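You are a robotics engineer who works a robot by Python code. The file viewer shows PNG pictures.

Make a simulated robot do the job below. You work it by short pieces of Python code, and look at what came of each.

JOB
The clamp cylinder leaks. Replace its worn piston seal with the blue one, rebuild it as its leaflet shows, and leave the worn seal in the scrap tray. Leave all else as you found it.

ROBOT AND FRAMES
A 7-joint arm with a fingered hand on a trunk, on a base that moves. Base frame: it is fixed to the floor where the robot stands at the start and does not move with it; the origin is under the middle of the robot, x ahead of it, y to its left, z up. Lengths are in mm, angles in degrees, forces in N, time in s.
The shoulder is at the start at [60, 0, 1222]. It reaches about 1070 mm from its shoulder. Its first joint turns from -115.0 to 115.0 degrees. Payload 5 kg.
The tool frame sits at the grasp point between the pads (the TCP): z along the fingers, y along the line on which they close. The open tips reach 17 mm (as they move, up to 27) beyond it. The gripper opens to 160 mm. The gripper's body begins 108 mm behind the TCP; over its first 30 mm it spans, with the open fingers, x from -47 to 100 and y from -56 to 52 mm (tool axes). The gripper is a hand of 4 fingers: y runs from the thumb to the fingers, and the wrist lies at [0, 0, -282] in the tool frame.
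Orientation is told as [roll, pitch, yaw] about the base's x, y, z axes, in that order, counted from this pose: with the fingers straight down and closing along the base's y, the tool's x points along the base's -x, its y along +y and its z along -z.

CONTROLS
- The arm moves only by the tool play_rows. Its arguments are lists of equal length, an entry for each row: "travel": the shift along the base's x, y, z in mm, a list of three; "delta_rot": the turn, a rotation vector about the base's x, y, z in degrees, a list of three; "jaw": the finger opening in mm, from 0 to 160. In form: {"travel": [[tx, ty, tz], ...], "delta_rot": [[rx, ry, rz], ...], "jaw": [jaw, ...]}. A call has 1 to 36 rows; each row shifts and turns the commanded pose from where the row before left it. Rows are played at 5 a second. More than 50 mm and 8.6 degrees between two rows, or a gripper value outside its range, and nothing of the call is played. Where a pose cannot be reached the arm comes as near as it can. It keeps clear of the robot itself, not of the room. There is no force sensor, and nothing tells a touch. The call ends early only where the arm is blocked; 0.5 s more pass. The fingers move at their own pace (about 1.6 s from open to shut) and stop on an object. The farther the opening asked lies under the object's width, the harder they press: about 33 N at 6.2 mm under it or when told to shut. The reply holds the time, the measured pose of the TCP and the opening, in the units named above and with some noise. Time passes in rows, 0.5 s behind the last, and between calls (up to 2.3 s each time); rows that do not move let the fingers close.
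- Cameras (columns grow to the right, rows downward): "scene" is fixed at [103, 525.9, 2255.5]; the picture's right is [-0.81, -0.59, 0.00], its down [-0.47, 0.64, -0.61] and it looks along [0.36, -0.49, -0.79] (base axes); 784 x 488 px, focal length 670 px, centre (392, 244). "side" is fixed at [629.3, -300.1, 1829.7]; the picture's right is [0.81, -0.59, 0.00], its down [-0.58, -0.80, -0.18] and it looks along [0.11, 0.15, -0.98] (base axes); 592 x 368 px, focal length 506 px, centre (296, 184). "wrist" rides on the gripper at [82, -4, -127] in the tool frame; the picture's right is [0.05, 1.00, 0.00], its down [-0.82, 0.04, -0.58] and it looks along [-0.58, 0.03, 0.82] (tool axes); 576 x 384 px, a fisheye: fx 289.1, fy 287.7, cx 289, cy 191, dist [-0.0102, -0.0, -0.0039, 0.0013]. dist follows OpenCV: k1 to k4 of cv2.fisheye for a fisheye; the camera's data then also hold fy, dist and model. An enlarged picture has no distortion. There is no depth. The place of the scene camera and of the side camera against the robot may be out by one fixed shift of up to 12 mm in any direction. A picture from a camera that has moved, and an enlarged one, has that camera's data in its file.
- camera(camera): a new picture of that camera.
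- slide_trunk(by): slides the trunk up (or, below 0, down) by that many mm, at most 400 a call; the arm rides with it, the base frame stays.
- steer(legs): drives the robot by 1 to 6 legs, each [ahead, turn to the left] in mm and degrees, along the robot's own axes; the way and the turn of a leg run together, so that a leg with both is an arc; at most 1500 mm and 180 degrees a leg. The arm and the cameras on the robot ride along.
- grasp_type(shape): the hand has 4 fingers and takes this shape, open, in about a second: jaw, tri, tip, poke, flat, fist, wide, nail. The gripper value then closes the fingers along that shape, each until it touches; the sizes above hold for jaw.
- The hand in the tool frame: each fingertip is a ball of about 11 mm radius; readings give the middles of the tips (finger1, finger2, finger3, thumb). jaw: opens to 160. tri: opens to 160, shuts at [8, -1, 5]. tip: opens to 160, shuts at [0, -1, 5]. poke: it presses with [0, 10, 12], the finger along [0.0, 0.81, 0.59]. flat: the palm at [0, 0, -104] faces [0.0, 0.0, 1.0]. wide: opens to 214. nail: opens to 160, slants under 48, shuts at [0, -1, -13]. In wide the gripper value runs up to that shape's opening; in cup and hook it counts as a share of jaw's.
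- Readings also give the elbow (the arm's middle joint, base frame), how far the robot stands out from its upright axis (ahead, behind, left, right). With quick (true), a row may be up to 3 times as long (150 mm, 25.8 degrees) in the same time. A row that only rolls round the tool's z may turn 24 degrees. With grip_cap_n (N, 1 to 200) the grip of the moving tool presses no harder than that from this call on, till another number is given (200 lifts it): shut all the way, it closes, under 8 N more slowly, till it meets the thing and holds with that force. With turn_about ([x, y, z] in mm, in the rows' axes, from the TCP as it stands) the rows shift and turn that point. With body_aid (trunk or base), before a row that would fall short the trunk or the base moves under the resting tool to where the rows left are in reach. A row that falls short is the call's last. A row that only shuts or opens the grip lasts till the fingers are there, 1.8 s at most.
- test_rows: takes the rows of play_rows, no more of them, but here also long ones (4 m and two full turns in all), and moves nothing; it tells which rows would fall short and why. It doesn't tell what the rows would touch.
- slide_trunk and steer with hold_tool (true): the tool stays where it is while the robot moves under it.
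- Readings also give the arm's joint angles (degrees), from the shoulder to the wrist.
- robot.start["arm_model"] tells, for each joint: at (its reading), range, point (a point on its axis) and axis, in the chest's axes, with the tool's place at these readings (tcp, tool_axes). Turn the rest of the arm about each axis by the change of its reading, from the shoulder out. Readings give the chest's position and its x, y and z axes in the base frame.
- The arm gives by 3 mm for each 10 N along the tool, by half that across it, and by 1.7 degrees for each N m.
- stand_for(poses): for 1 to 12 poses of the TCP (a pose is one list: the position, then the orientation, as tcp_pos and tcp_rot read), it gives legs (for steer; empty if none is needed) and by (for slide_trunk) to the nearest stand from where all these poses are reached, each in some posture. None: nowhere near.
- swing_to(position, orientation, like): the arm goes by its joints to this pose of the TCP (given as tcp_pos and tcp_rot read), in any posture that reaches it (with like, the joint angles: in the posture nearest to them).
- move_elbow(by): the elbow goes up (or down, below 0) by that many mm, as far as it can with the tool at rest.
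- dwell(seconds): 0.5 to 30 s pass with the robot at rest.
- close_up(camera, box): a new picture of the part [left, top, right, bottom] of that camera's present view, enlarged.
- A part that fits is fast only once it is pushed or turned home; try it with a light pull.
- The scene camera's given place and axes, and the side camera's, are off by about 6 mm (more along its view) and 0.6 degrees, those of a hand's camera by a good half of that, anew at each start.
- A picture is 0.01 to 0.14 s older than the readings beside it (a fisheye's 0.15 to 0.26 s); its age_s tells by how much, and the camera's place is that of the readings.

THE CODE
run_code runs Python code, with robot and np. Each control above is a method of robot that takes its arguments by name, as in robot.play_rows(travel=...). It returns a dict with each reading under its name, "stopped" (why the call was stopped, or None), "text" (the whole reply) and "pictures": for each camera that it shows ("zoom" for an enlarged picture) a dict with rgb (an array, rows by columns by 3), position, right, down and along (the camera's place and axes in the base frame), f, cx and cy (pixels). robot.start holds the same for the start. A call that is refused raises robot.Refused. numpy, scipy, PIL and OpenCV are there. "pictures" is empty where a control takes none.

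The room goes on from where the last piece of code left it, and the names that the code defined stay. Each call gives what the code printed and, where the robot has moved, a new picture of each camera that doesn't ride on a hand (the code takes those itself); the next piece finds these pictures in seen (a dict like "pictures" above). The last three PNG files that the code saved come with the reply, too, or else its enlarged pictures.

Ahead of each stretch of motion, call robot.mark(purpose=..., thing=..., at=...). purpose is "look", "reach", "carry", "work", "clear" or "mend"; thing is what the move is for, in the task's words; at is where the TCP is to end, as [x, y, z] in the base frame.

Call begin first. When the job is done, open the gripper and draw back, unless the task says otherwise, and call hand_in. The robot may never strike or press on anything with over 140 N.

Request:
begin()

```text
The code runs in /workdir/runs/start0.
time_s: 0.0
tcp_pos: [371.8, -352.1, 1156.3]
tcp_rot: [0.0, 0.0, 0.0]
finger_gap: 160.2
shape: jaw
fingertips: [[29.9, 89.7, 7.2], [-0.2, 90.1, 6.7], [-29.9, 89.0, 6.5], [0.5, -92.4, 3.9]]
joint angles: [82.6, 12.9, 38.4, 108.8, -29.1, 72.1, -150.5]
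elbow: [99.0, -112.8, 1589.1]
trunk travel left (down, up): [-831.0, 159.0]
robot x, y, heading: [0.8, -2.4, -0.2]
stands out: [437.0, 302.0, 345.0, 462.0]
chest position: [0.3, -1.2, 1222.0]
chest axes: [[1.0, 0.0, 0.0], [0.0, 1.0, 0.0], [0.0, 0.0, 1.0]]
at 0 s; pictures: scene, side
```

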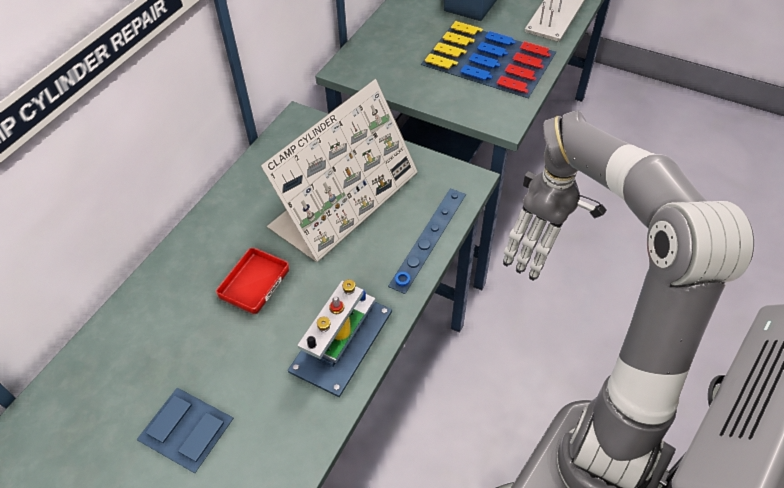

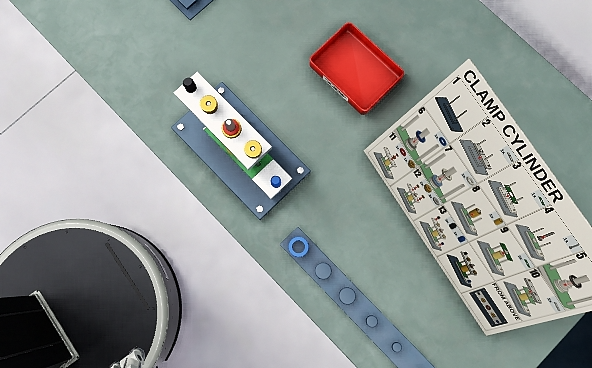

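```python
from PIL import Image
import json
print(robot.start.keys())
print(robot.start['arm_model'])
print(robot.start['text'])
r=robot.close_up(camera='side', box=[350,50,592,345])
print(r['pictures']['zoom']['rgb'].shape)
r=robot.close_up(camera='scene', box=[255,75,425,265])
r=robot.close_up(camera='scene', box=[275,265,405,400])
```

```text
dict_keys(['stopped', 'text', 'time_s', 'tcp_pos', 'tcp_rot', 'finger_gap', 'shape', 'fingertips', 'joint angles', 'elbow', 'trunk travel left (down, up)', 'robot x, y, heading', 'stands out', 'chest position', 'chest axes', 'pictures', 'arm_model'])
{'at': [82.58, 12.9, 38.37, 108.84, -29.14, 72.12, -150.5], 'range': [[-112.0, 112.0], [-18.0, 155.0], [-147.0, 147.0], [2.0, 147.0], [-164.0, 164.0], [-164.0, 164.0], [-172.0, 172.0]], 'point': [[60.0, 0.1, -99.9], [60.0, 0.1, 0.1], [63.3, -25.6, 113.2], [99.3, -112.4, 370.3], [193.4, -201.0, 344.1], [371.6, -353.4, 215.7], [371.6, -353.4, 145.7]], 'axis': [[0.0, 0.0, -1.0], [0.9916, 0.1291, 0.0], [0.0288, -0.2213, 0.9748], [0.6994, 0.7012, 0.1385], [0.6666, -0.57, -0.4804], [0.7537, 0.4258, -0.5007], [-0.0004, -0.0004, -1.0]], 'slides': [False, False, False, False, False, False, False], 'tcp': [371.5, -353.5, -66.1], 'tool_axes': [[-1.0, 0.0004, 0.0004], [0.0004, 1.0, -0.0004], [-0.0004, -0.0004, -1.0]]}
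time_s: 0.0
tcp_pos: [371.8, -352.1, 1156.3]
tcp_rot: [0.0, 0.0, 0.0]
finger_gap: 160.2
shape: jaw
fingertips: [[29.9, 89.7, 7.2], [-0.2, 90.1, 6.7], [-29.9, 89.0, 6.5], [0.5, -92.4, 3.9]]
joint angles: [82.6, 12.9, 38.4, 108.8, -29.1, 72.1, -150.5]
elbow: [99.0, -112.8, 1589.1]
trunk travel left (down, up): [-831.0, 159.0]
robot x, y, heading: [0.8, -2.4, -0.2]
stands out: [437.0, 302.0, 345.0, 462.0]
chest position: [0.3, -1.2, 1222.0]
chest axes: [[1.0, 0.0, 0.0], [0.0, 1.0, 0.0], [0.0, 0.0, 1.0]]
(368, 592, 3)
at 0 s; pictures: 002_zoom.png, 003_zoom.png, 004_zoom.png
```

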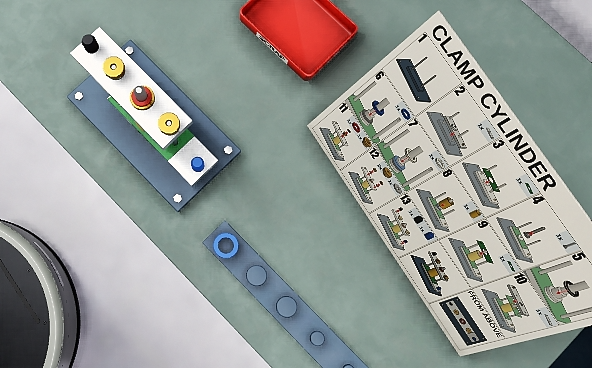

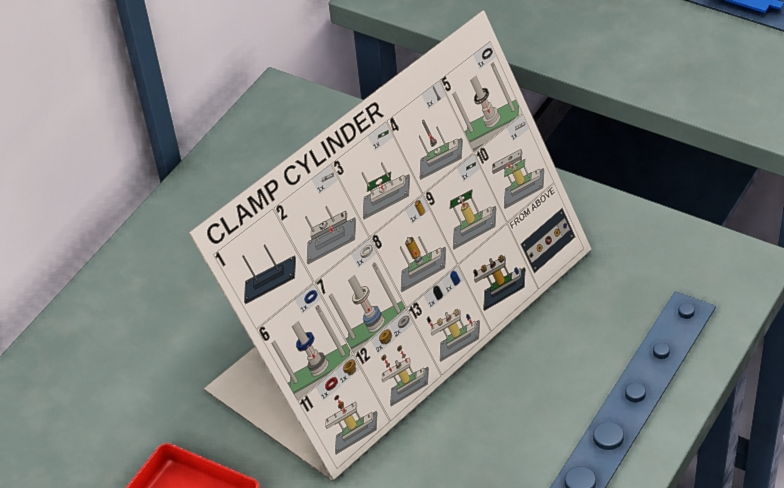

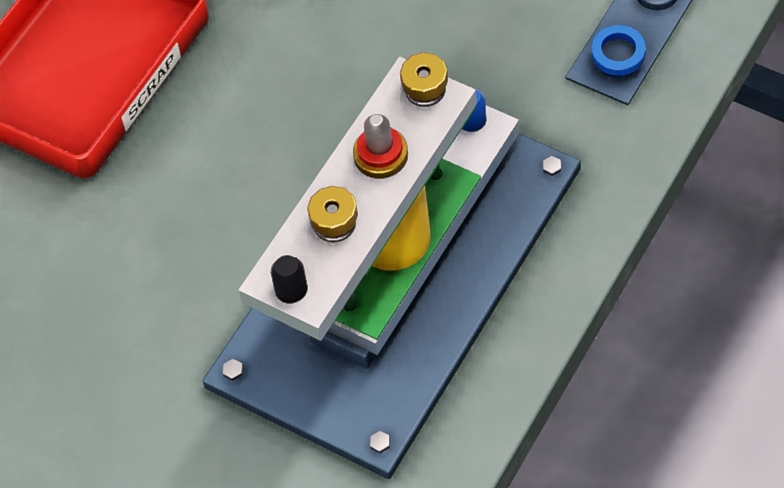

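```python
import cv2
def zoom(cam, box, name=None):
    r=robot.close_up(camera=cam, box=box)
    p=r['pictures']['zoom']
    if name: Image.fromarray(p['rgb']).save(name)
    return p
def cam_info(p):
    return {k:(np.round(v,4).tolist() if not isinstance(v,(str,dict)) and v is not None else v) for k,v in p.items() if k!='rgb'}
for k,p in robot.start['pictures'].items(): print(k,cam_info(p))
p1=zoom('side',[400,80,520,160])
print(cam_info(p1))
p2=zoom('side',[370,110,490,190])
p3=zoom('side',[380,160,500,240])
```

```text
scene {'position': [103.0, 525.9, 2255.5], 'right': [-0.8054, -0.5927, 0.0], 'down': [-0.4689, 0.6372, -0.6116], 'along': [0.3625, -0.4926, -0.7911], 'f': 670.4, 'cx': 392.0, 'cy': 244.0, 'age_s': 0.031}
wrist {'position': [288.8, -358.7, 1282.3], 'right': [-0.0507, 0.9987, -0.0005], 'down': [0.8164, 0.0416, 0.5761], 'along': [0.5753, 0.0288, -0.8175], 'f': 289.1, 'cx': 289.0, 'cy': 191.0, 'fy': 287.7, 'dist': [-0.0102, -0.0, -0.0039, 0.0013], 'model': 'fisheye', 'age_s': 0.243}
side {'position': [629.3, -300.1, 1829.7], 'right': [0.8095, -0.5871, 0.0], 'down': [-0.5775, -0.7963, -0.1801], 'along': [0.1057, 0.1458, -0.9837], 'f': 505.5, 'cx': 296.0, 'cy': 184.0, 'age_s': 0.019}
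{'position': [629.3, -300.1, 1829.7], 'right': [0.8095, -0.5871, 0.0], 'down': [-0.5775, -0.7963, -0.1801], 'along': [0.1057, 0.1458, -0.9837], 'f': 2325.5, 'cx': -458.4, 'cy': 478.4, 'age_s': 0.019}
at 0 s; pictures: 005_zoom.png, 006_zoom.png, 007_zoom.png
```

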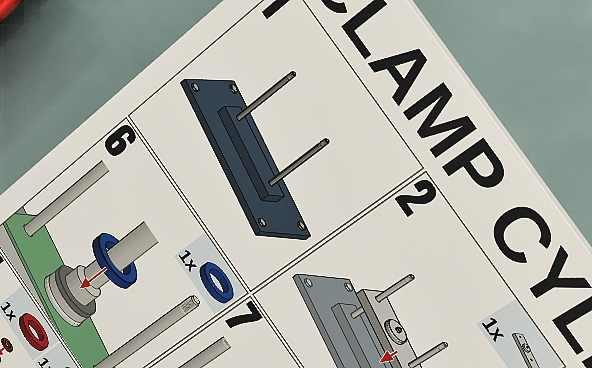

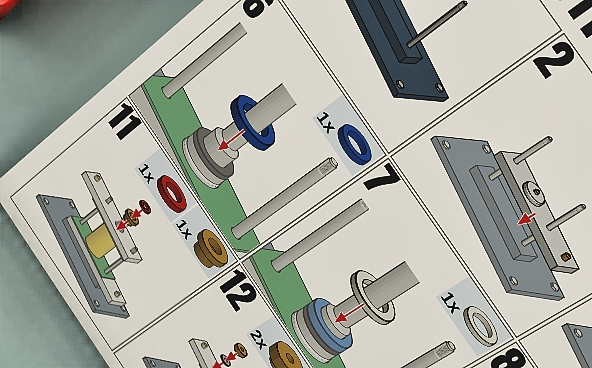

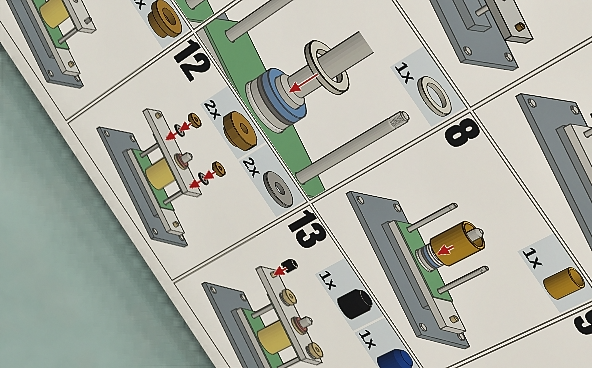

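```python
def mosaic(cam, box, s=6):
    P0=robot.start['pictures'][cam]
    H,W=P0['rgb'].shape[:2]
    bw,bh=W/6,H/6
    l,t,r,b=box
    out=np.zeros((int((b-t)*s),int((r-l)*s),3),np.float32); wt=np.zeros(out.shape[:2],np.float32)
    xs=np.arange(l,r,bw*0.9); ys=np.arange(t,b,bh*0.9)
    for x in xs:
        for y in ys:
            x0=min(x,W-bw); y0=min(y,H-bh)
            p=zoom(cam,[int(x0),int(y0),int(x0+bw),int(y0+bh)])
            k=p['f']/P0['f']
            # zoom px u = k*(u0-cx0)+cx
            a=s/k
            tx=s*(P0['cx']-l)-a*p['cx']; ty=s*(P0['cy']-t)-a*p['cy']
            M=np.array([[a,0,tx],[0,a,ty]])
            im=cv2.warpAffine(p['rgb'].astype(np.float32),M,(out.shape[1],out.shape[0]))
            m=cv2.warpAffine(np.ones((H,W),np.float32),M,(out.shape[1],out.shape[0]))
            m=(m>0.999).astype(np.float32)
            out+=im*m[...,None]; wt+=m
    return (out/np.maximum(wt,1)[...,None]).clip(0,255).astype(np.uint8)
ms=mosaic('side',[355,50,592,345])
Image.fromarray(ms).save('mos_side.png')
print(ms.shape)
```

```text
(1770, 1422, 3)
at 0 s; pictures: mos_side.png
```

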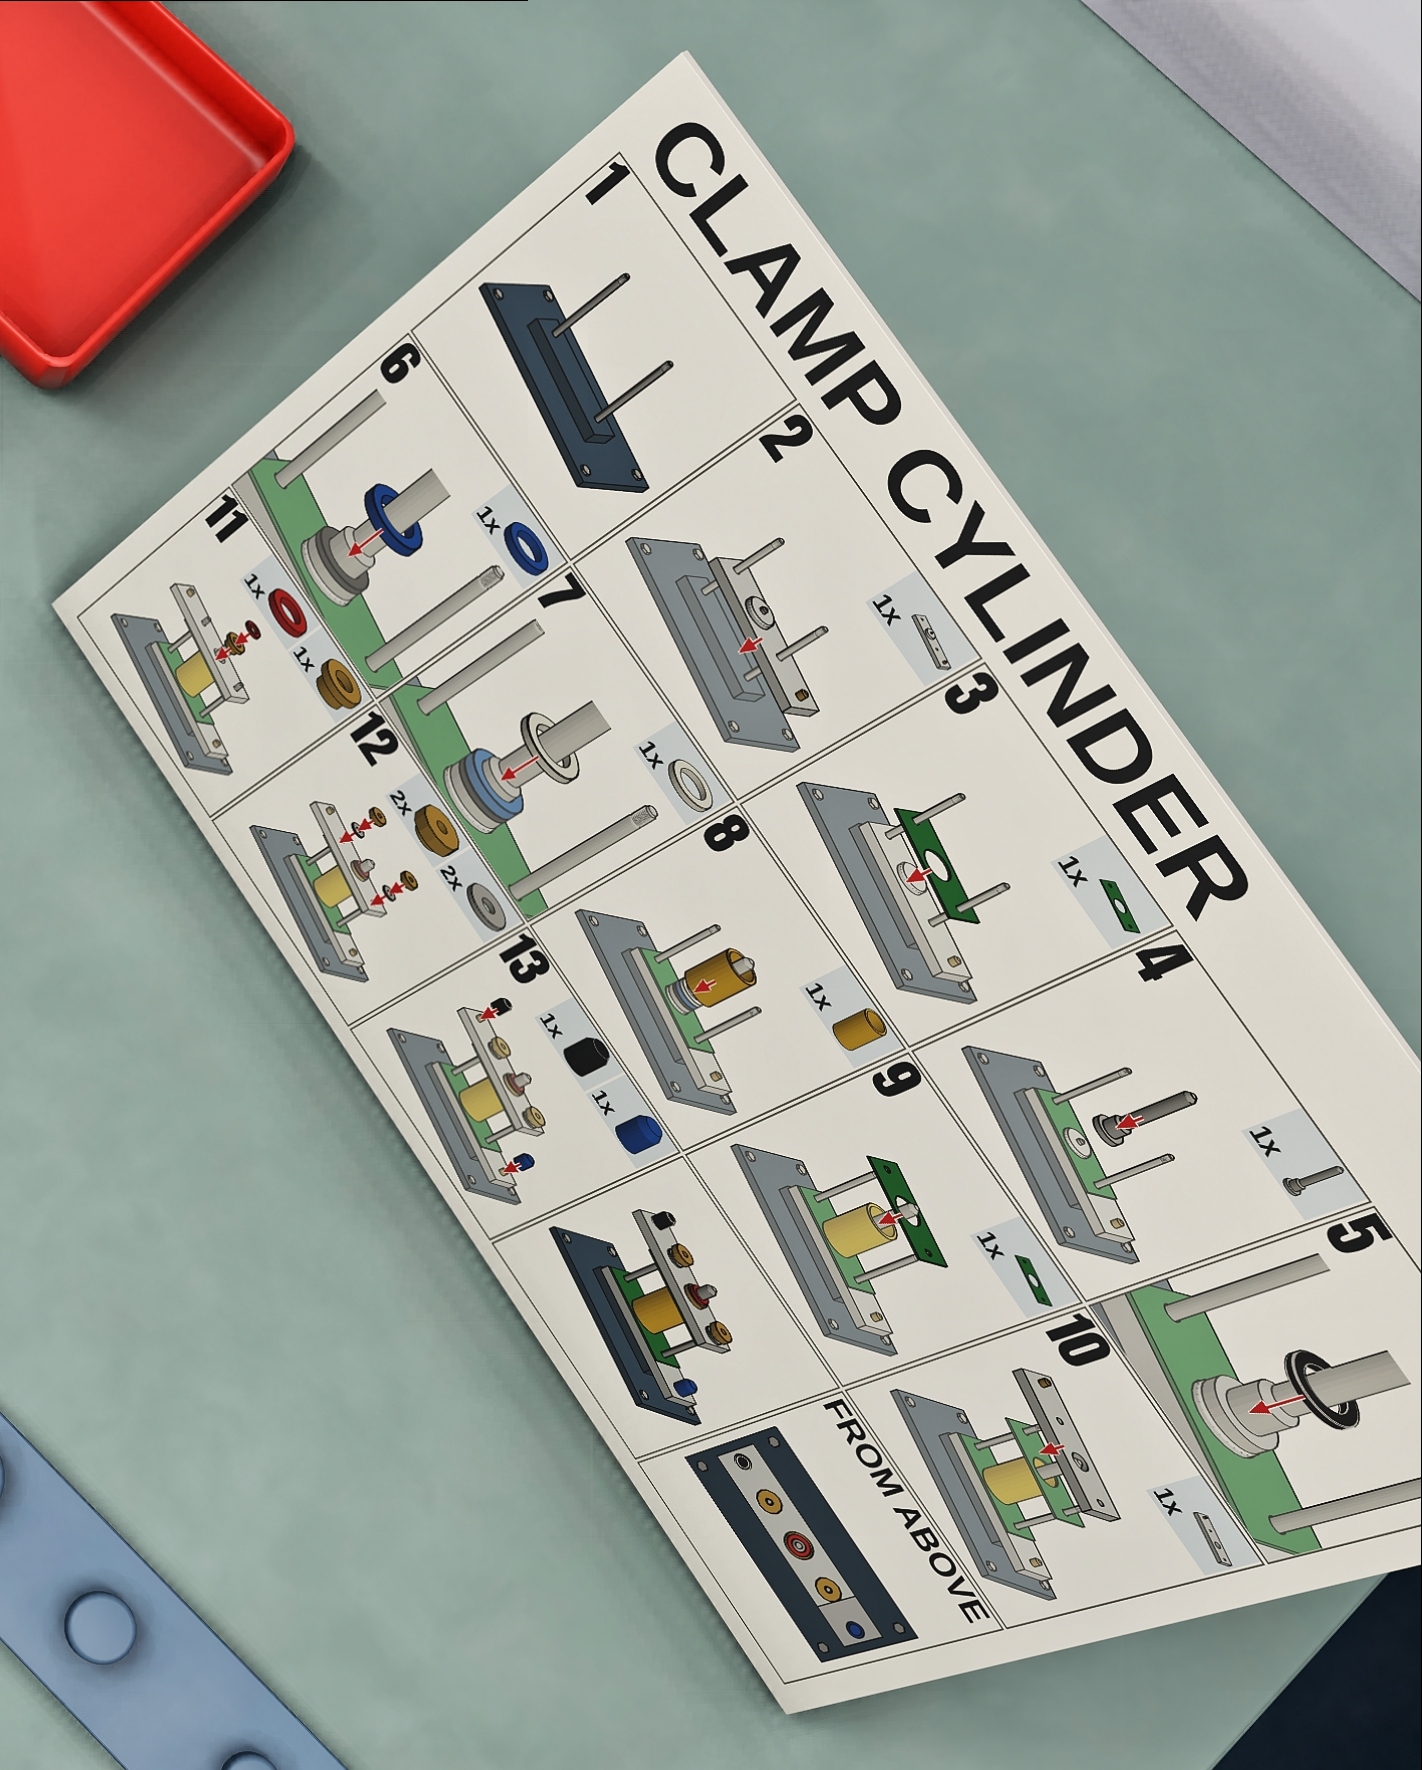

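```python
src=np.float32([[620,153],[78,617],[785,1683],[1370,1203]])
Wp,Hp=480,520
dst=np.float32([[0,0],[0,3*Hp],[5*Wp,3*Hp],[4*Wp,0]])+20
Hm=cv2.getPerspectiveTransform(src,dst)
rect=cv2.warpPerspective(ms,Hm,(5*Wp+40,3*Hp+40),flags=cv2.INTER_CUBIC)
Image.fromarray(rect[:Hp+40]).save('r1.png')
Image.fromarray(rect[Hp:2*Hp+40]).save('r2.png')
Image.fromarray(rect[2*Hp:]).save('r3.png')
```

```text
at 0 s; pictures: none, as the robot has not moved
```

View /workdir/runs/start0/r1.png

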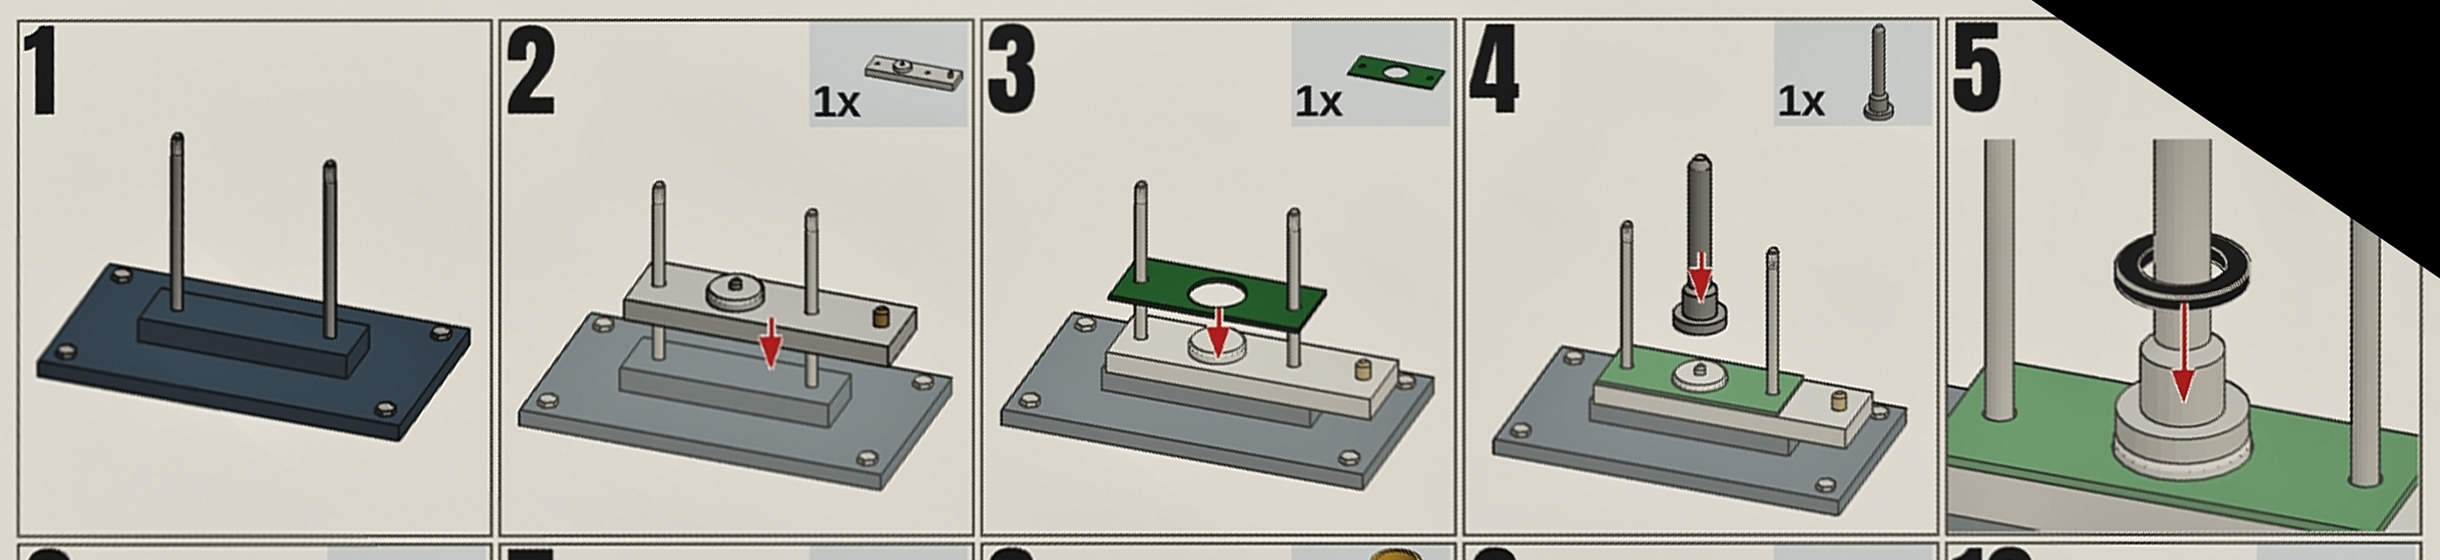

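View /workdir/runs/start0/r2.png

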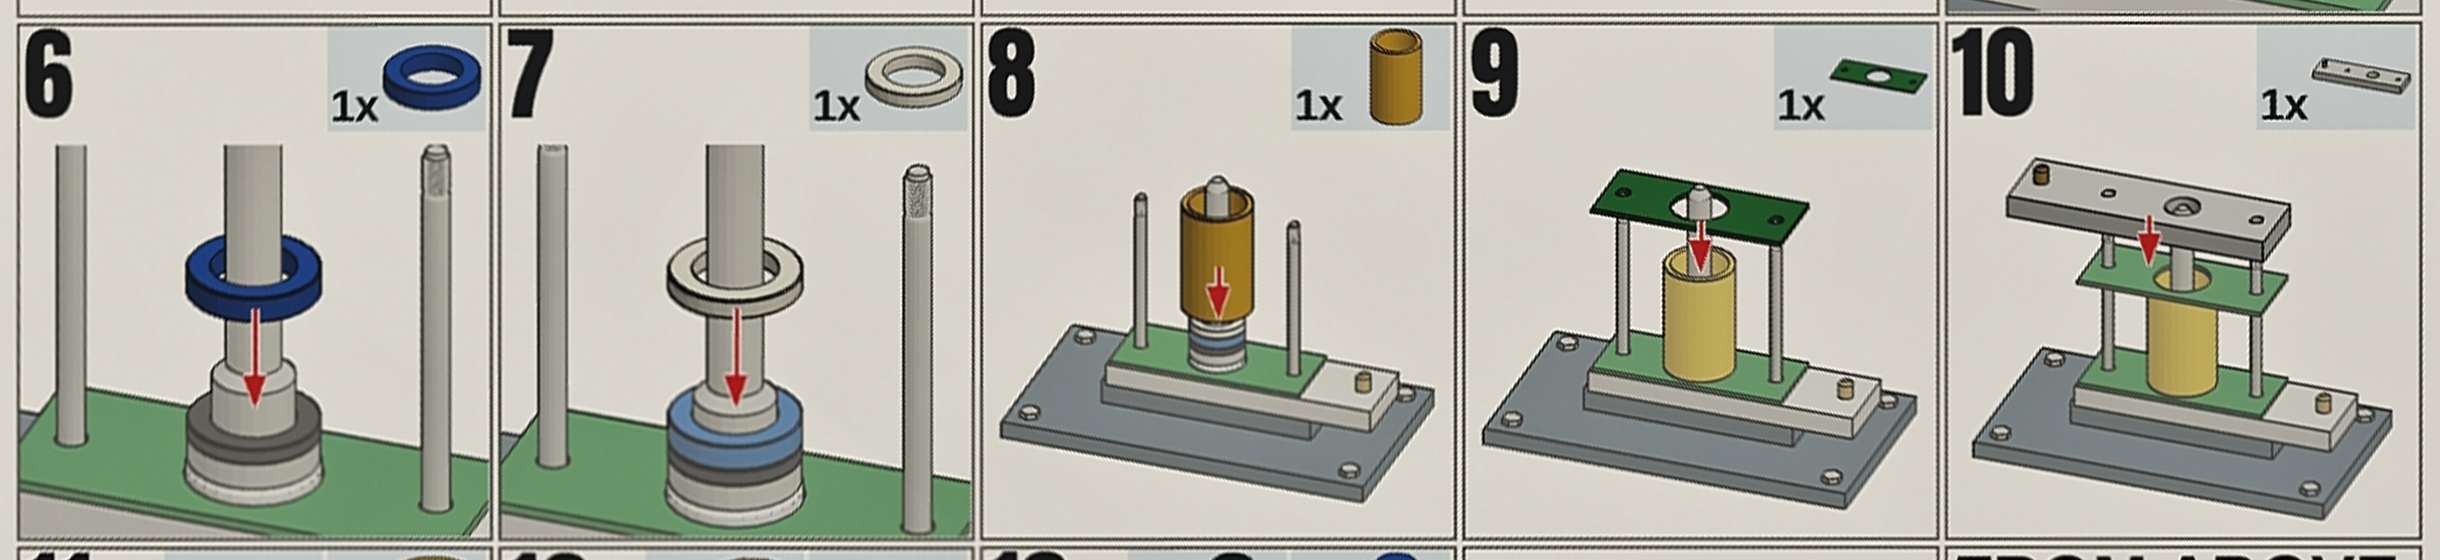

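View /workdir/runs/start0/r3.png

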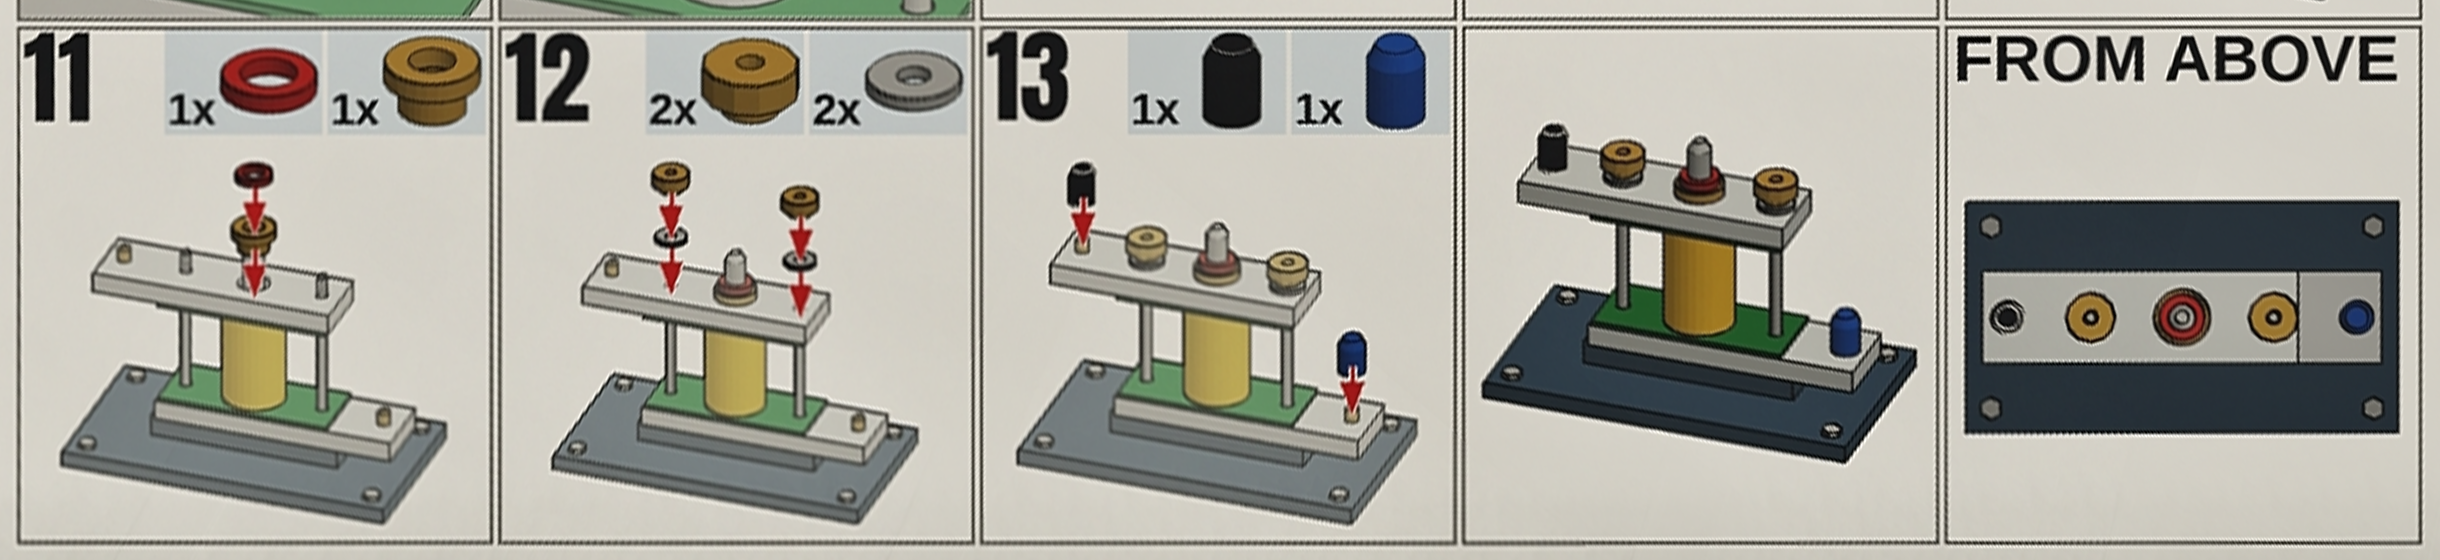

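```python
m_side_cyl=mosaic('side',[160,65,320,230]); Image.fromarray(m_side_cyl).save('a1.png')
m_scene_cyl=mosaic('scene',[280,180,480,405]); Image.fromarray(m_scene_cyl).save('a2.png')
m_side_strip=mosaic('side',[270,215,450,368]); Image.fromarray(m_side_strip).save('a3.png')
```

```text
at 0 s; pictures: a1.png, a2.png, a3.png
```

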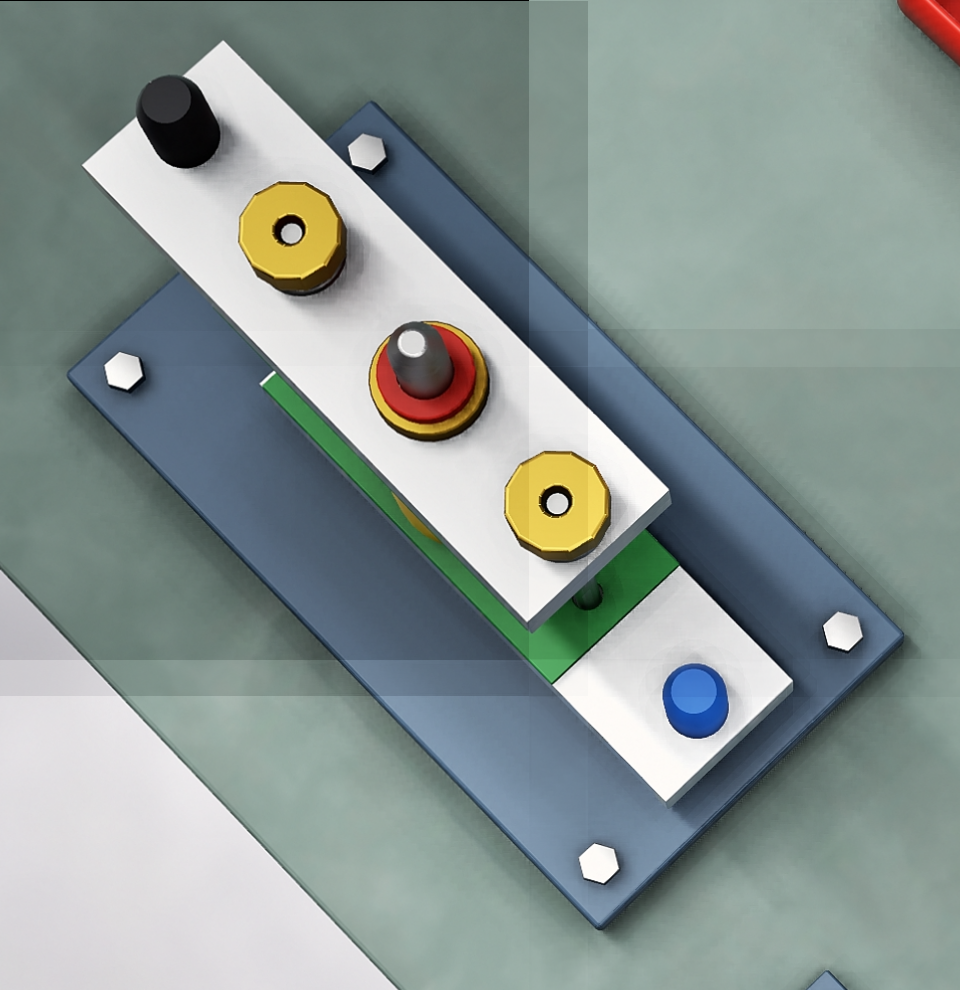

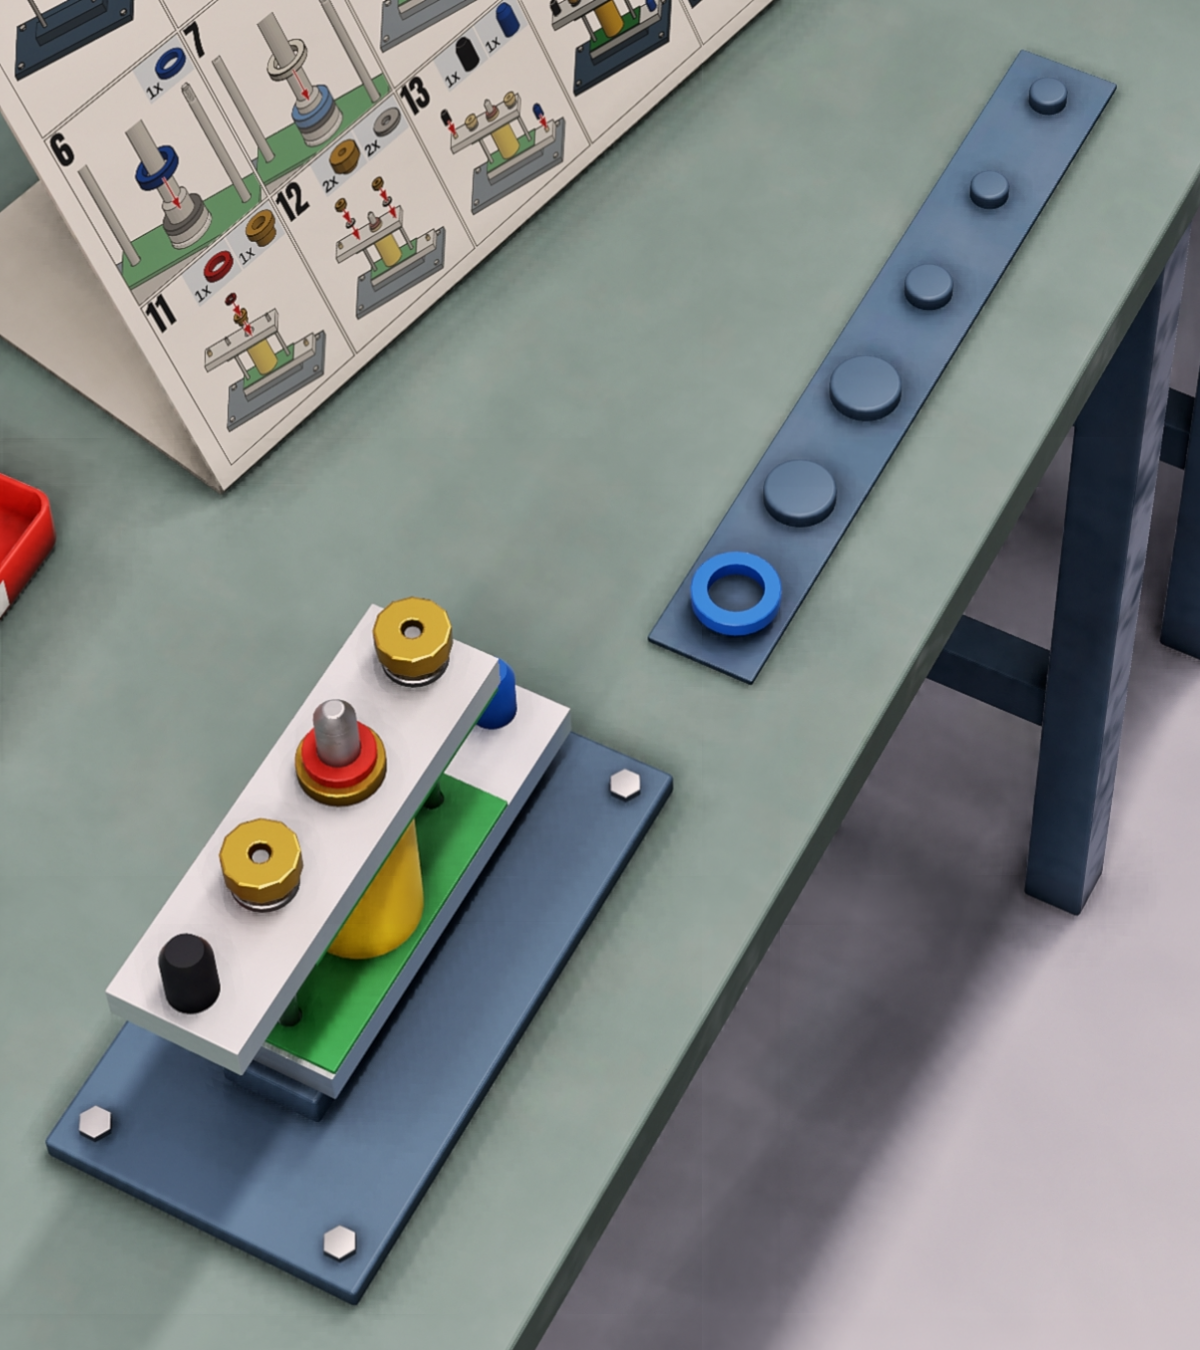

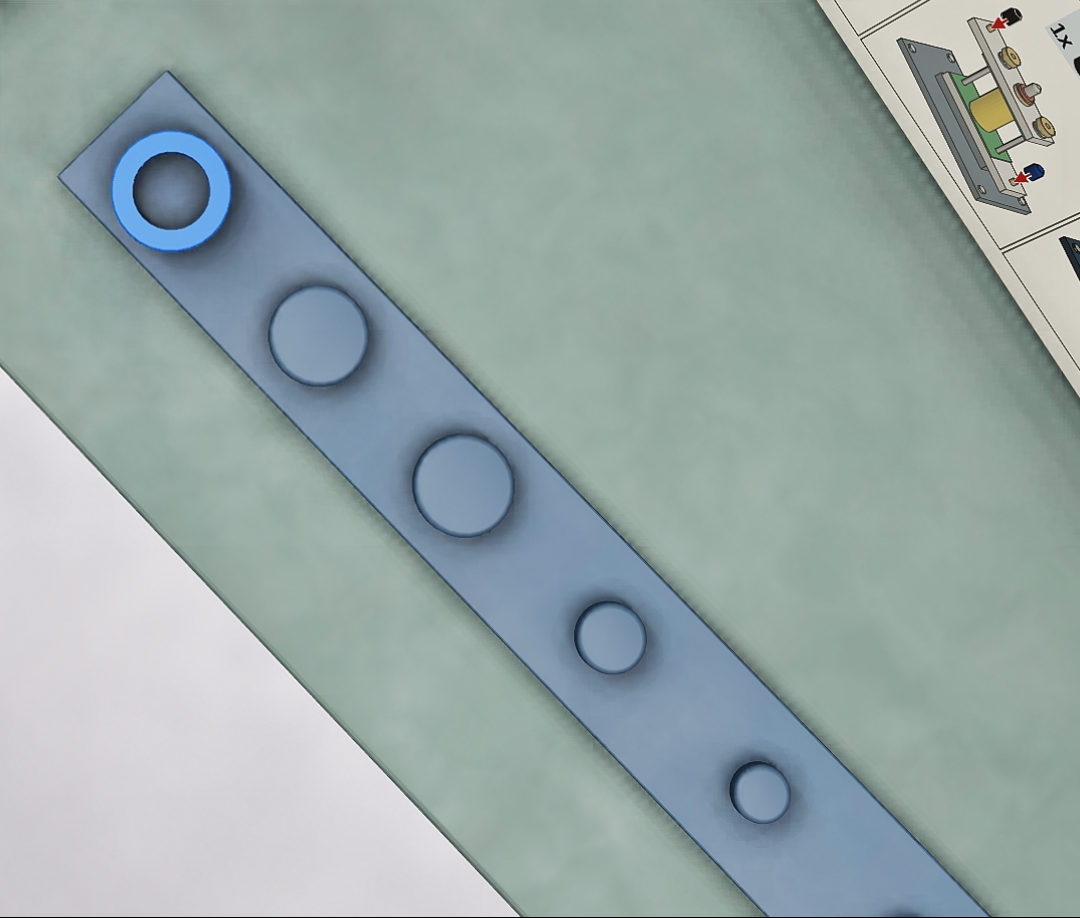

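```python
CAM={k:{kk:np.array(vv,float) if kk in('position','right','down','along') else vv for kk,vv in robot.start['pictures'][k].items() if kk!='rgb'} for k in ('scene','side')}
def ray(c,u,v):
    d=np.array(c['right'])*(u-c['cx'])/c['f']+np.array(c['down'])*(v-c['cy'])/c['f']+np.array(c['along'])
    return np.array(c['position'],float), d/np.linalg.norm(d)
def proj(c,P):
    d=np.asarray(P,float)-np.array(c['position'])
    z=d@np.array(c['along'])
    return np.stack([c['cx']+c['f']*(d@np.array(c['right']))/z, c['cy']+c['f']*(d@np.array(c['down']))/z],-1)
def tri(rays):
    A=np.zeros((3,3));b=np.zeros(3)
    for o,d in rays:
        M=np.eye(3)-np.outer(d,d);A+=M;b+=M@o
    P=np.linalg.solve(A,b)
    return P,[np.linalg.norm(np.cross(P-o,d)) for o,d in rays]
def onz(c,u,v,z):
    o,d=ray(c,u,v); return o+d*(z-o[2])/d[2]
S1=lambda u,v:(160+u/6,65+v/6)
S2=lambda u,v:(280+u/6,180+v/6)
S3=lambda u,v:(270+u/6,215+v/6)
pts={'nutL':(S1(290,232),S2(260,853)),'nutR':(S1(556,501),S2(412,628)),'rodtop':(S1(411,343),S2(335,708)),
'black':(S1(166,99),S2(185,953)),'boltNL':(S1(123,371),S2(340,1241)),'boltNR':(S1(599,863),S2(625,782)),'boltFL':(S1(367,151),S2(95,1121)),
'tp_NL':(S1(82,165),S2(241,1056)),'tp_FL':(S1(223,41),S2(106,992)),'tp_FR':(S1(669,490),S2(373,604)),'tp_NR':(S1(527,623),S2(499,659)),
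'bp_NR':(S1(667,802),S2(570,709)),'gask_NR':(S1(552,683),S2(507,801)),'base_NR':(S1(599,926),S2(672,777)),'base_NL':(S1(68,376),S2(355,1292)),
'blue':(S3(171,190),S2(736,588)),'ped1':(S3(318,335),S2(800,487)),'ped2':(S3(464,485),S2(866,382)),'ped3':(S3(611,637),S2(929,283)),'ped4':(S3(762,793),S2(989,186)),
'stripN':(S3(58,177),S2(752,681)),'stripF':(S3(167,71),S2(648,638))}
T={}
for k,(a,b) in pts.items():
    P,e=tri([ray(CAM['side'],*a),ray(CAM['scene'],*b)]); T[k]=P
    print(k,P.round(1),np.round(e,1))
Image.fromarray(mosaic('scene',[125,375,245,485])).save('a1.png')
Image.fromarray(mosaic('scene',[485,150,625,295])).save('a2.png')
Image.fromarray(robot.camera(camera='wrist')['pictures']['wrist']['rgb']).save('a3.png')
```

```text
nutL [ 671.2   14.6 1016.4] [7.6 7.6]
nutR [ 687.1  -92.9 1017.5] [7.2 7.2]
rodtop [ 678.7  -39.1 1037.7] [7.6 7.6]
black [ 663.9   64.3 1023.3] [8.3 8.3]
boltNL [607.5  65.3 866.4] [9. 9.]
boltNR [ 641.2 -159.8  866.5] [8. 8.]
boltFL [715.5  81.3 865.6] [9.1 9.1]
tp_NL [634.   74.  995.7] [8.9 8.9]
tp_FL [688.8  82.2 995.3] [8.2 8.2]
tp_FR [ 716.3 -103.5  996. ] [7.5 7.5]
tp_NR [ 661.9 -111.6  996.3] [7.4 7.4]
bp_NR [ 668.9 -160.7  894.6] [7.9 7.9]
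gask_NR [ 661.3 -109.6  898.6] [8. 8.]
base_NR [ 629.4 -175.7  860.8] [8.2 8.2]
base_NL [591.7  76.4 861.4] [9. 9.]
blue [ 659.  -261.9  870.3] [7.7 7.7]
ped1 [ 670.3 -325.2  862.8] [7.4 7.4]
ped2 [ 679.9 -389.   862.4] [7.4 7.4]
ped3 [ 689.3 -452.5  861. ] [7.2 7.2]
ped4 [ 699.1 -516.5  860.2] [6.7 6.7]
stripN [ 632.6 -236.7  854. ] [7.9 7.9]
stripF [ 680.9 -229.4  852.8] [7.8 7.8]
at 0 s; pictures: a1.png, a2.png, a3.png
```

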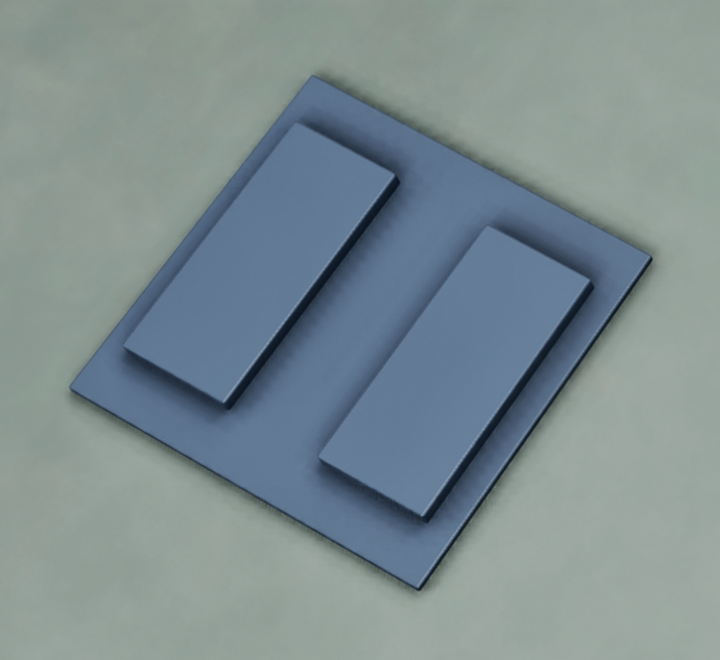

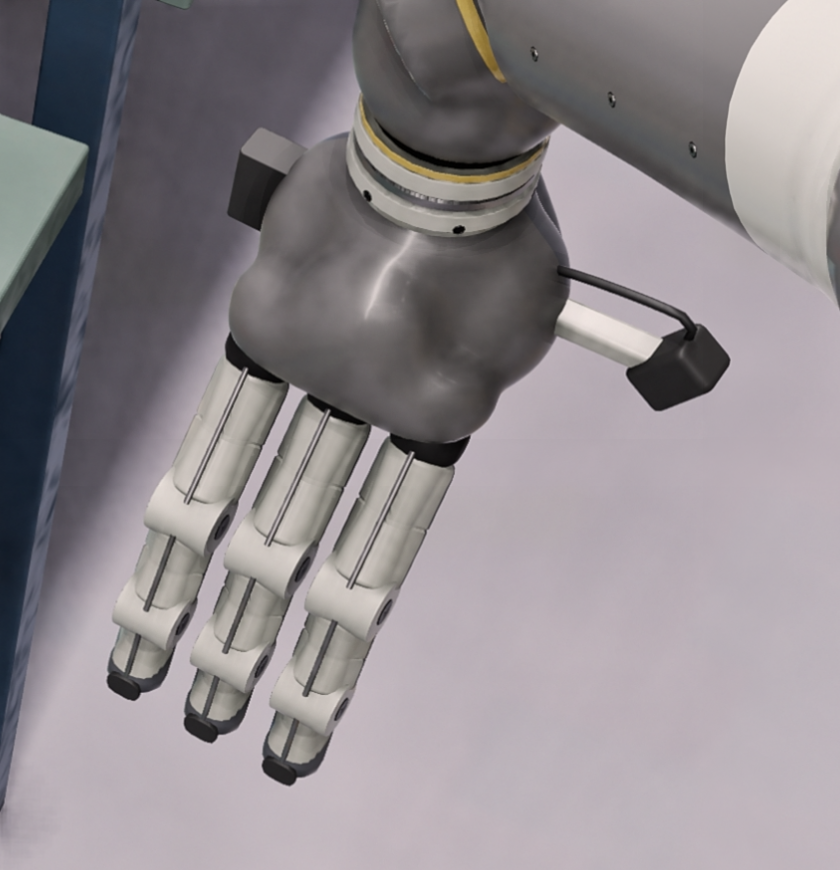

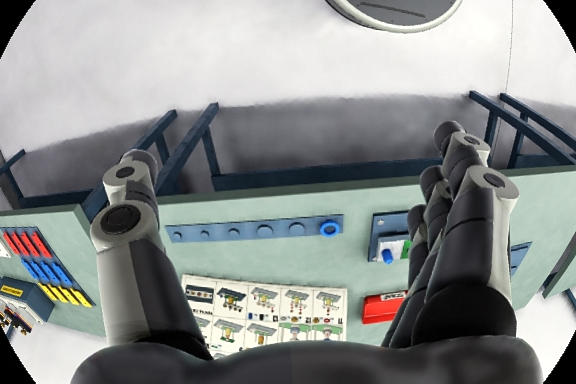

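```python
for i in range(4):
    r=robot.camera(camera='wrist')
    print({k:v for k,v in r.items() if k not in('pictures','text')})
    print(cam_info(r['pictures']['wrist']))
p=zoom('wrist',[290,190,434,286],'a1.png'); print(cam_info(p), p['rgb'].shape)
p=zoom('wrist',[160,190,304,286],'a2.png'); print(cam_info(p))
import inspect
print([m for m in dir(robot) if not m.startswith('_')])
```

```text
{'stopped': None, 'taken': ''}
{'position': [288.8, -358.7, 1282.3], 'right': [-0.0507, 0.9987, -0.0005], 'down': [0.8164, 0.0416, 0.5761], 'along': [0.5753, 0.0288, -0.8175], 'f': 289.1, 'cx': 289.0, 'cy': 191.0, 'fy': 287.7, 'dist': [-0.0102, -0.0, -0.0039, 0.0013], 'model': 'fisheye', 'age_s': 0.243}
{'stopped': None, 'taken': ''}
{'position': [288.8, -358.7, 1282.3], 'right': [-0.0507, 0.9987, -0.0005], 'down': [0.8164, 0.0416, 0.5761], 'along': [0.5753, 0.0288, -0.8175], 'f': 289.1, 'cx': 289.0, 'cy': 191.0, 'fy': 287.7, 'dist': [-0.0102, -0.0, -0.0039, 0.0013], 'model': 'fisheye', 'age_s': 0.243}
{'stopped': None, 'taken': ''}
{'position': [288.8, -358.7, 1282.3], 'right': [-0.0507, 0.9987, -0.0005], 'down': [0.8164, 0.0416, 0.5761], 'along': [0.5753, 0.0288, -0.8175], 'f': 289.1, 'cx': 289.0, 'cy': 191.0, 'fy': 287.7, 'dist': [-0.0102, -0.0, -0.0039, 0.0013], 'model': 'fisheye', 'age_s': 0.243}
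{'stopped': None, 'taken': ''}
{'position': [288.8, -358.7, 1282.3], 'right': [-0.0507, 0.9987, -0.0005], 'down': [0.8164, 0.0416, 0.5761], 'along': [0.5753, 0.0288, -0.8175], 'f': 289.1, 'cx': 289.0, 'cy': 191.0, 'fy': 287.7, 'dist': [-0.0102, -0.0, -0.0039, 0.0013], 'model': 'fisheye', 'age_s': 0.243}
{'position': [288.8, -358.7, 1282.3], 'right': [-0.0507, 0.9987, -0.0005], 'down': [0.8164, 0.0416, 0.5761], 'along': [0.5753, 0.0288, -0.8175], 'f': 1008.5, 'cx': -3.9, 'cy': 98.8, 'age_s': 0.243} (576, 576, 3)
{'position': [288.8, -358.7, 1282.3], 'right': [-0.0507, 0.9987, -0.0005], 'down': [0.8164, 0.0416, 0.5761], 'along': [0.5753, 0.0288, -0.8175], 'f': 1038.3, 'cx': 519.7, 'cy': 97.4, 'age_s': 0.243}
['Refused', 'start']
at 0 s; pictures: a1.png, a2.png
```

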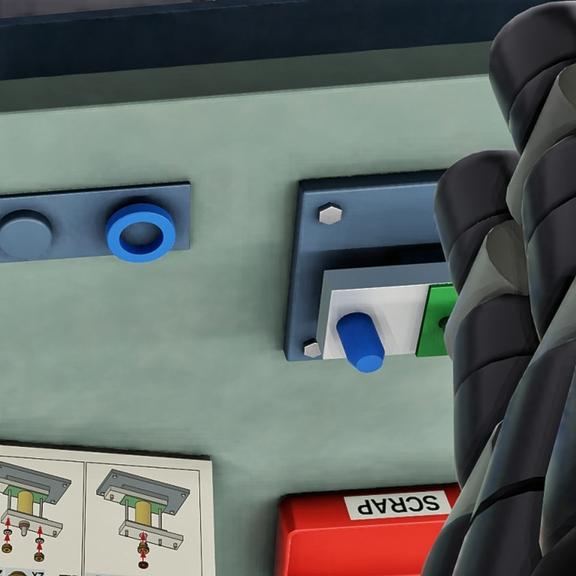

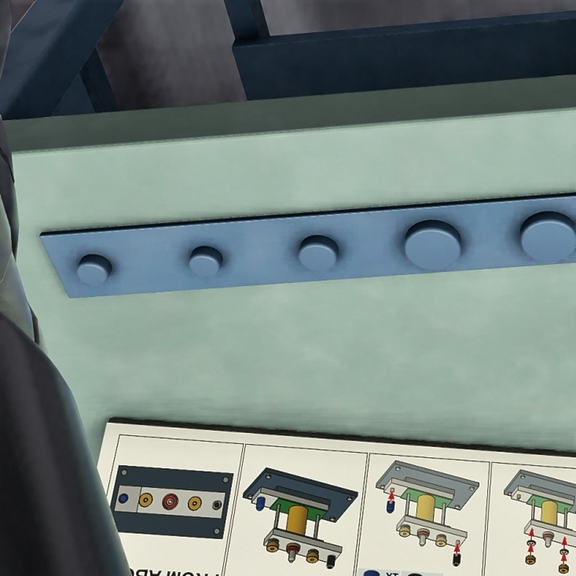

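```python
from scipy.spatial.transform import Rotation as Rot
from scipy.optimize import least_squares
AM=robot.start['arm_model']
R0=np.diag([-1.,1.,-1.])
def Rtool(rot): return Rot.from_euler('xyz',rot,degrees=True).as_matrix()@R0
def fk(q,chest=(0,0,1222)):
    R=np.eye(3);t=np.zeros(3); pts=[]
    for i in range(7):
        a=np.array(AM['axis'][i]);a/=np.linalg.norm(a);p=np.array(AM['point'][i])
        pts.append(R@p+t+np.array(chest))
        Ri=Rot.from_rotvec(a*np.radians(q[i]-AM['at'][i])).as_matrix()
        t=R@(p-Ri@p)+t; R=R@Ri
    return R@np.array(AM['tcp'])+t+np.array(chest), R@np.array(AM['tool_axes']).T, np.array(pts)
print(fk(AM['at'])[0])
cur=np.array(robot.start['tcp_pos'])
for yaw in (-100,-80,-40,0,40,100):
    d=np.array([687,-93,1060])-cur
    r=robot.test_rows(travel=[d.tolist()],delta_rot=[[0,0,yaw]],jaw=[60])
    print(yaw,r['text'])
print(r.keys())
```

```text
[ 371.5 -353.5 1155.9]
-100 every row is in reach
fingertips at the last pose, as now bent (base frame): [[781.0, -81.0, 1053.0], [775.0, -110.0, 1053.0], [770.0, -140.0, 1053.0], [596.0, -78.0, 1056.0]]
-80 every row is in reach
fingertips at the last pose, as now bent (base frame): [[770.0, -49.0, 1053.0], [775.0, -79.0, 1053.0], [781.0, -108.0, 1053.0], [596.0, -110.0, 1056.0]]
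-40 every row is in reach
fingertips at the last pose, as now bent (base frame): [[722.0, -6.0, 1053.0], [745.0, -26.0, 1053.0], [768.0, -45.0, 1053.0], [628.0, -165.0, 1056.0]]
0 every row is in reach
fingertips at the last pose, as now bent (base frame): [[657.0, -4.0, 1053.0], [687.0, -4.0, 1053.0], [717.0, -4.0, 1053.0], [687.0, -186.0, 1056.0]]
40 every row is in reach
fingertips at the last pose, as now bent (base frame): [[606.0, -45.0, 1053.0], [629.0, -25.0, 1053.0], [652.0, -6.0, 1053.0], [746.0, -165.0, 1056.0]]
100 would fall short: row 1 (row 1: joint 7 at its end (1 is at the shoulder); short by 90.0 mm and 22.0 degrees; another posture of the arm reaches the last pose; with body_aid the robot looks for a place from which the rows are in reach)
fingertips at the last pose, as now bent (base frame): [[603.0, -140.0, 1053.0], [598.0, -110.0, 1053.0], [593.0, -80.0, 1053.0], [777.0, -78.0, 1056.0]]
dict_keys(['stopped', 'text', 'would fall short', 'fingertips at the last pose, as now bent (base frame)', 'pictures'])
at 0 s; pictures: scene, side
```

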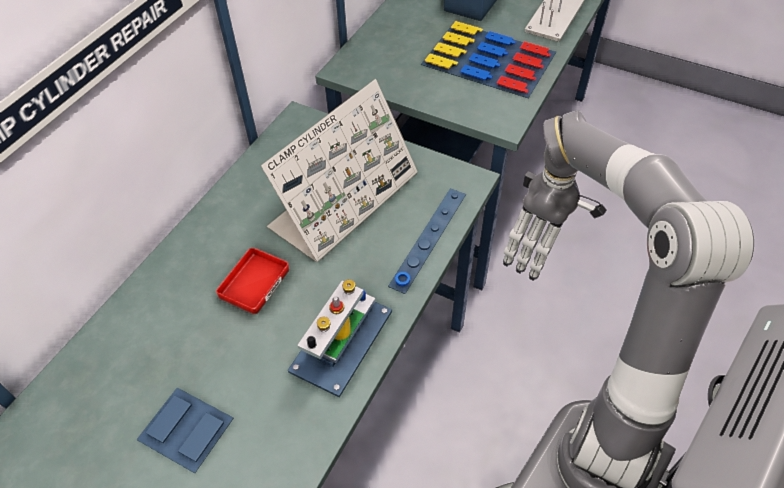

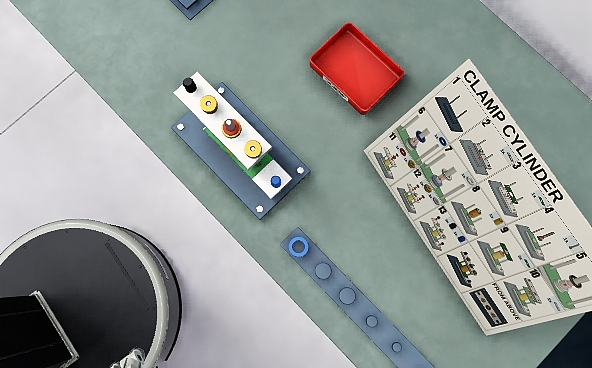

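```python
import time, pickle
W0=[]
for i,box in enumerate([[305,205,355,255],[360,205,420,265],[165,205,245,265]]):
    p=zoom('wrist',box,f'a{i+1}.png'); W0.append(p); print(p['f'],p['cx'],p['cy'],p['rgb'].shape)
for k,(a,b) in {'leafBL':((364,150.5),(317,261.5)),'leafTL':((469.5,58.5),(261,166)),'leafBR':((486,335),(417,174)),'tray1':((309,61),(254,312)),'tray2':((365,112),(290,264)),'tray3':((404,73),(250,248)),'tray4':((349,22),(217,292))}.items():
    P,e=tri([ray(CAM['side'],*a),ray(CAM['scene'],*b)]); T[k]=P; print(k,P.round(1),np.round(e,1))
```

```text
2148.8 -26.1 -11.9 (576, 576, 3)
2148.8 -519.6 -71.0 (576, 576, 3)
1818.9 855.1 -13.4 (576, 576, 3)
leafBL [ 875.7 -183.4  854.1] [7.9 7.9]
leafTL [1026.8 -193.2 1108.1] [6.7 6.7]
leafBR [ 850.  -601.   841.8] [6.3 6.3]
tray1 [895.3  29.  865.1] [8.3 8.3]
tray2 [ 916.8 -125.9  875.5] [10. 10.]
tray3 [1032.9 -105.1  873.4] [6.8 6.8]
tray4 [1005.2   44.6  876.7] [10.4 10.4]
at 0 s; pictures: a1.png, a2.png, a3.png
```

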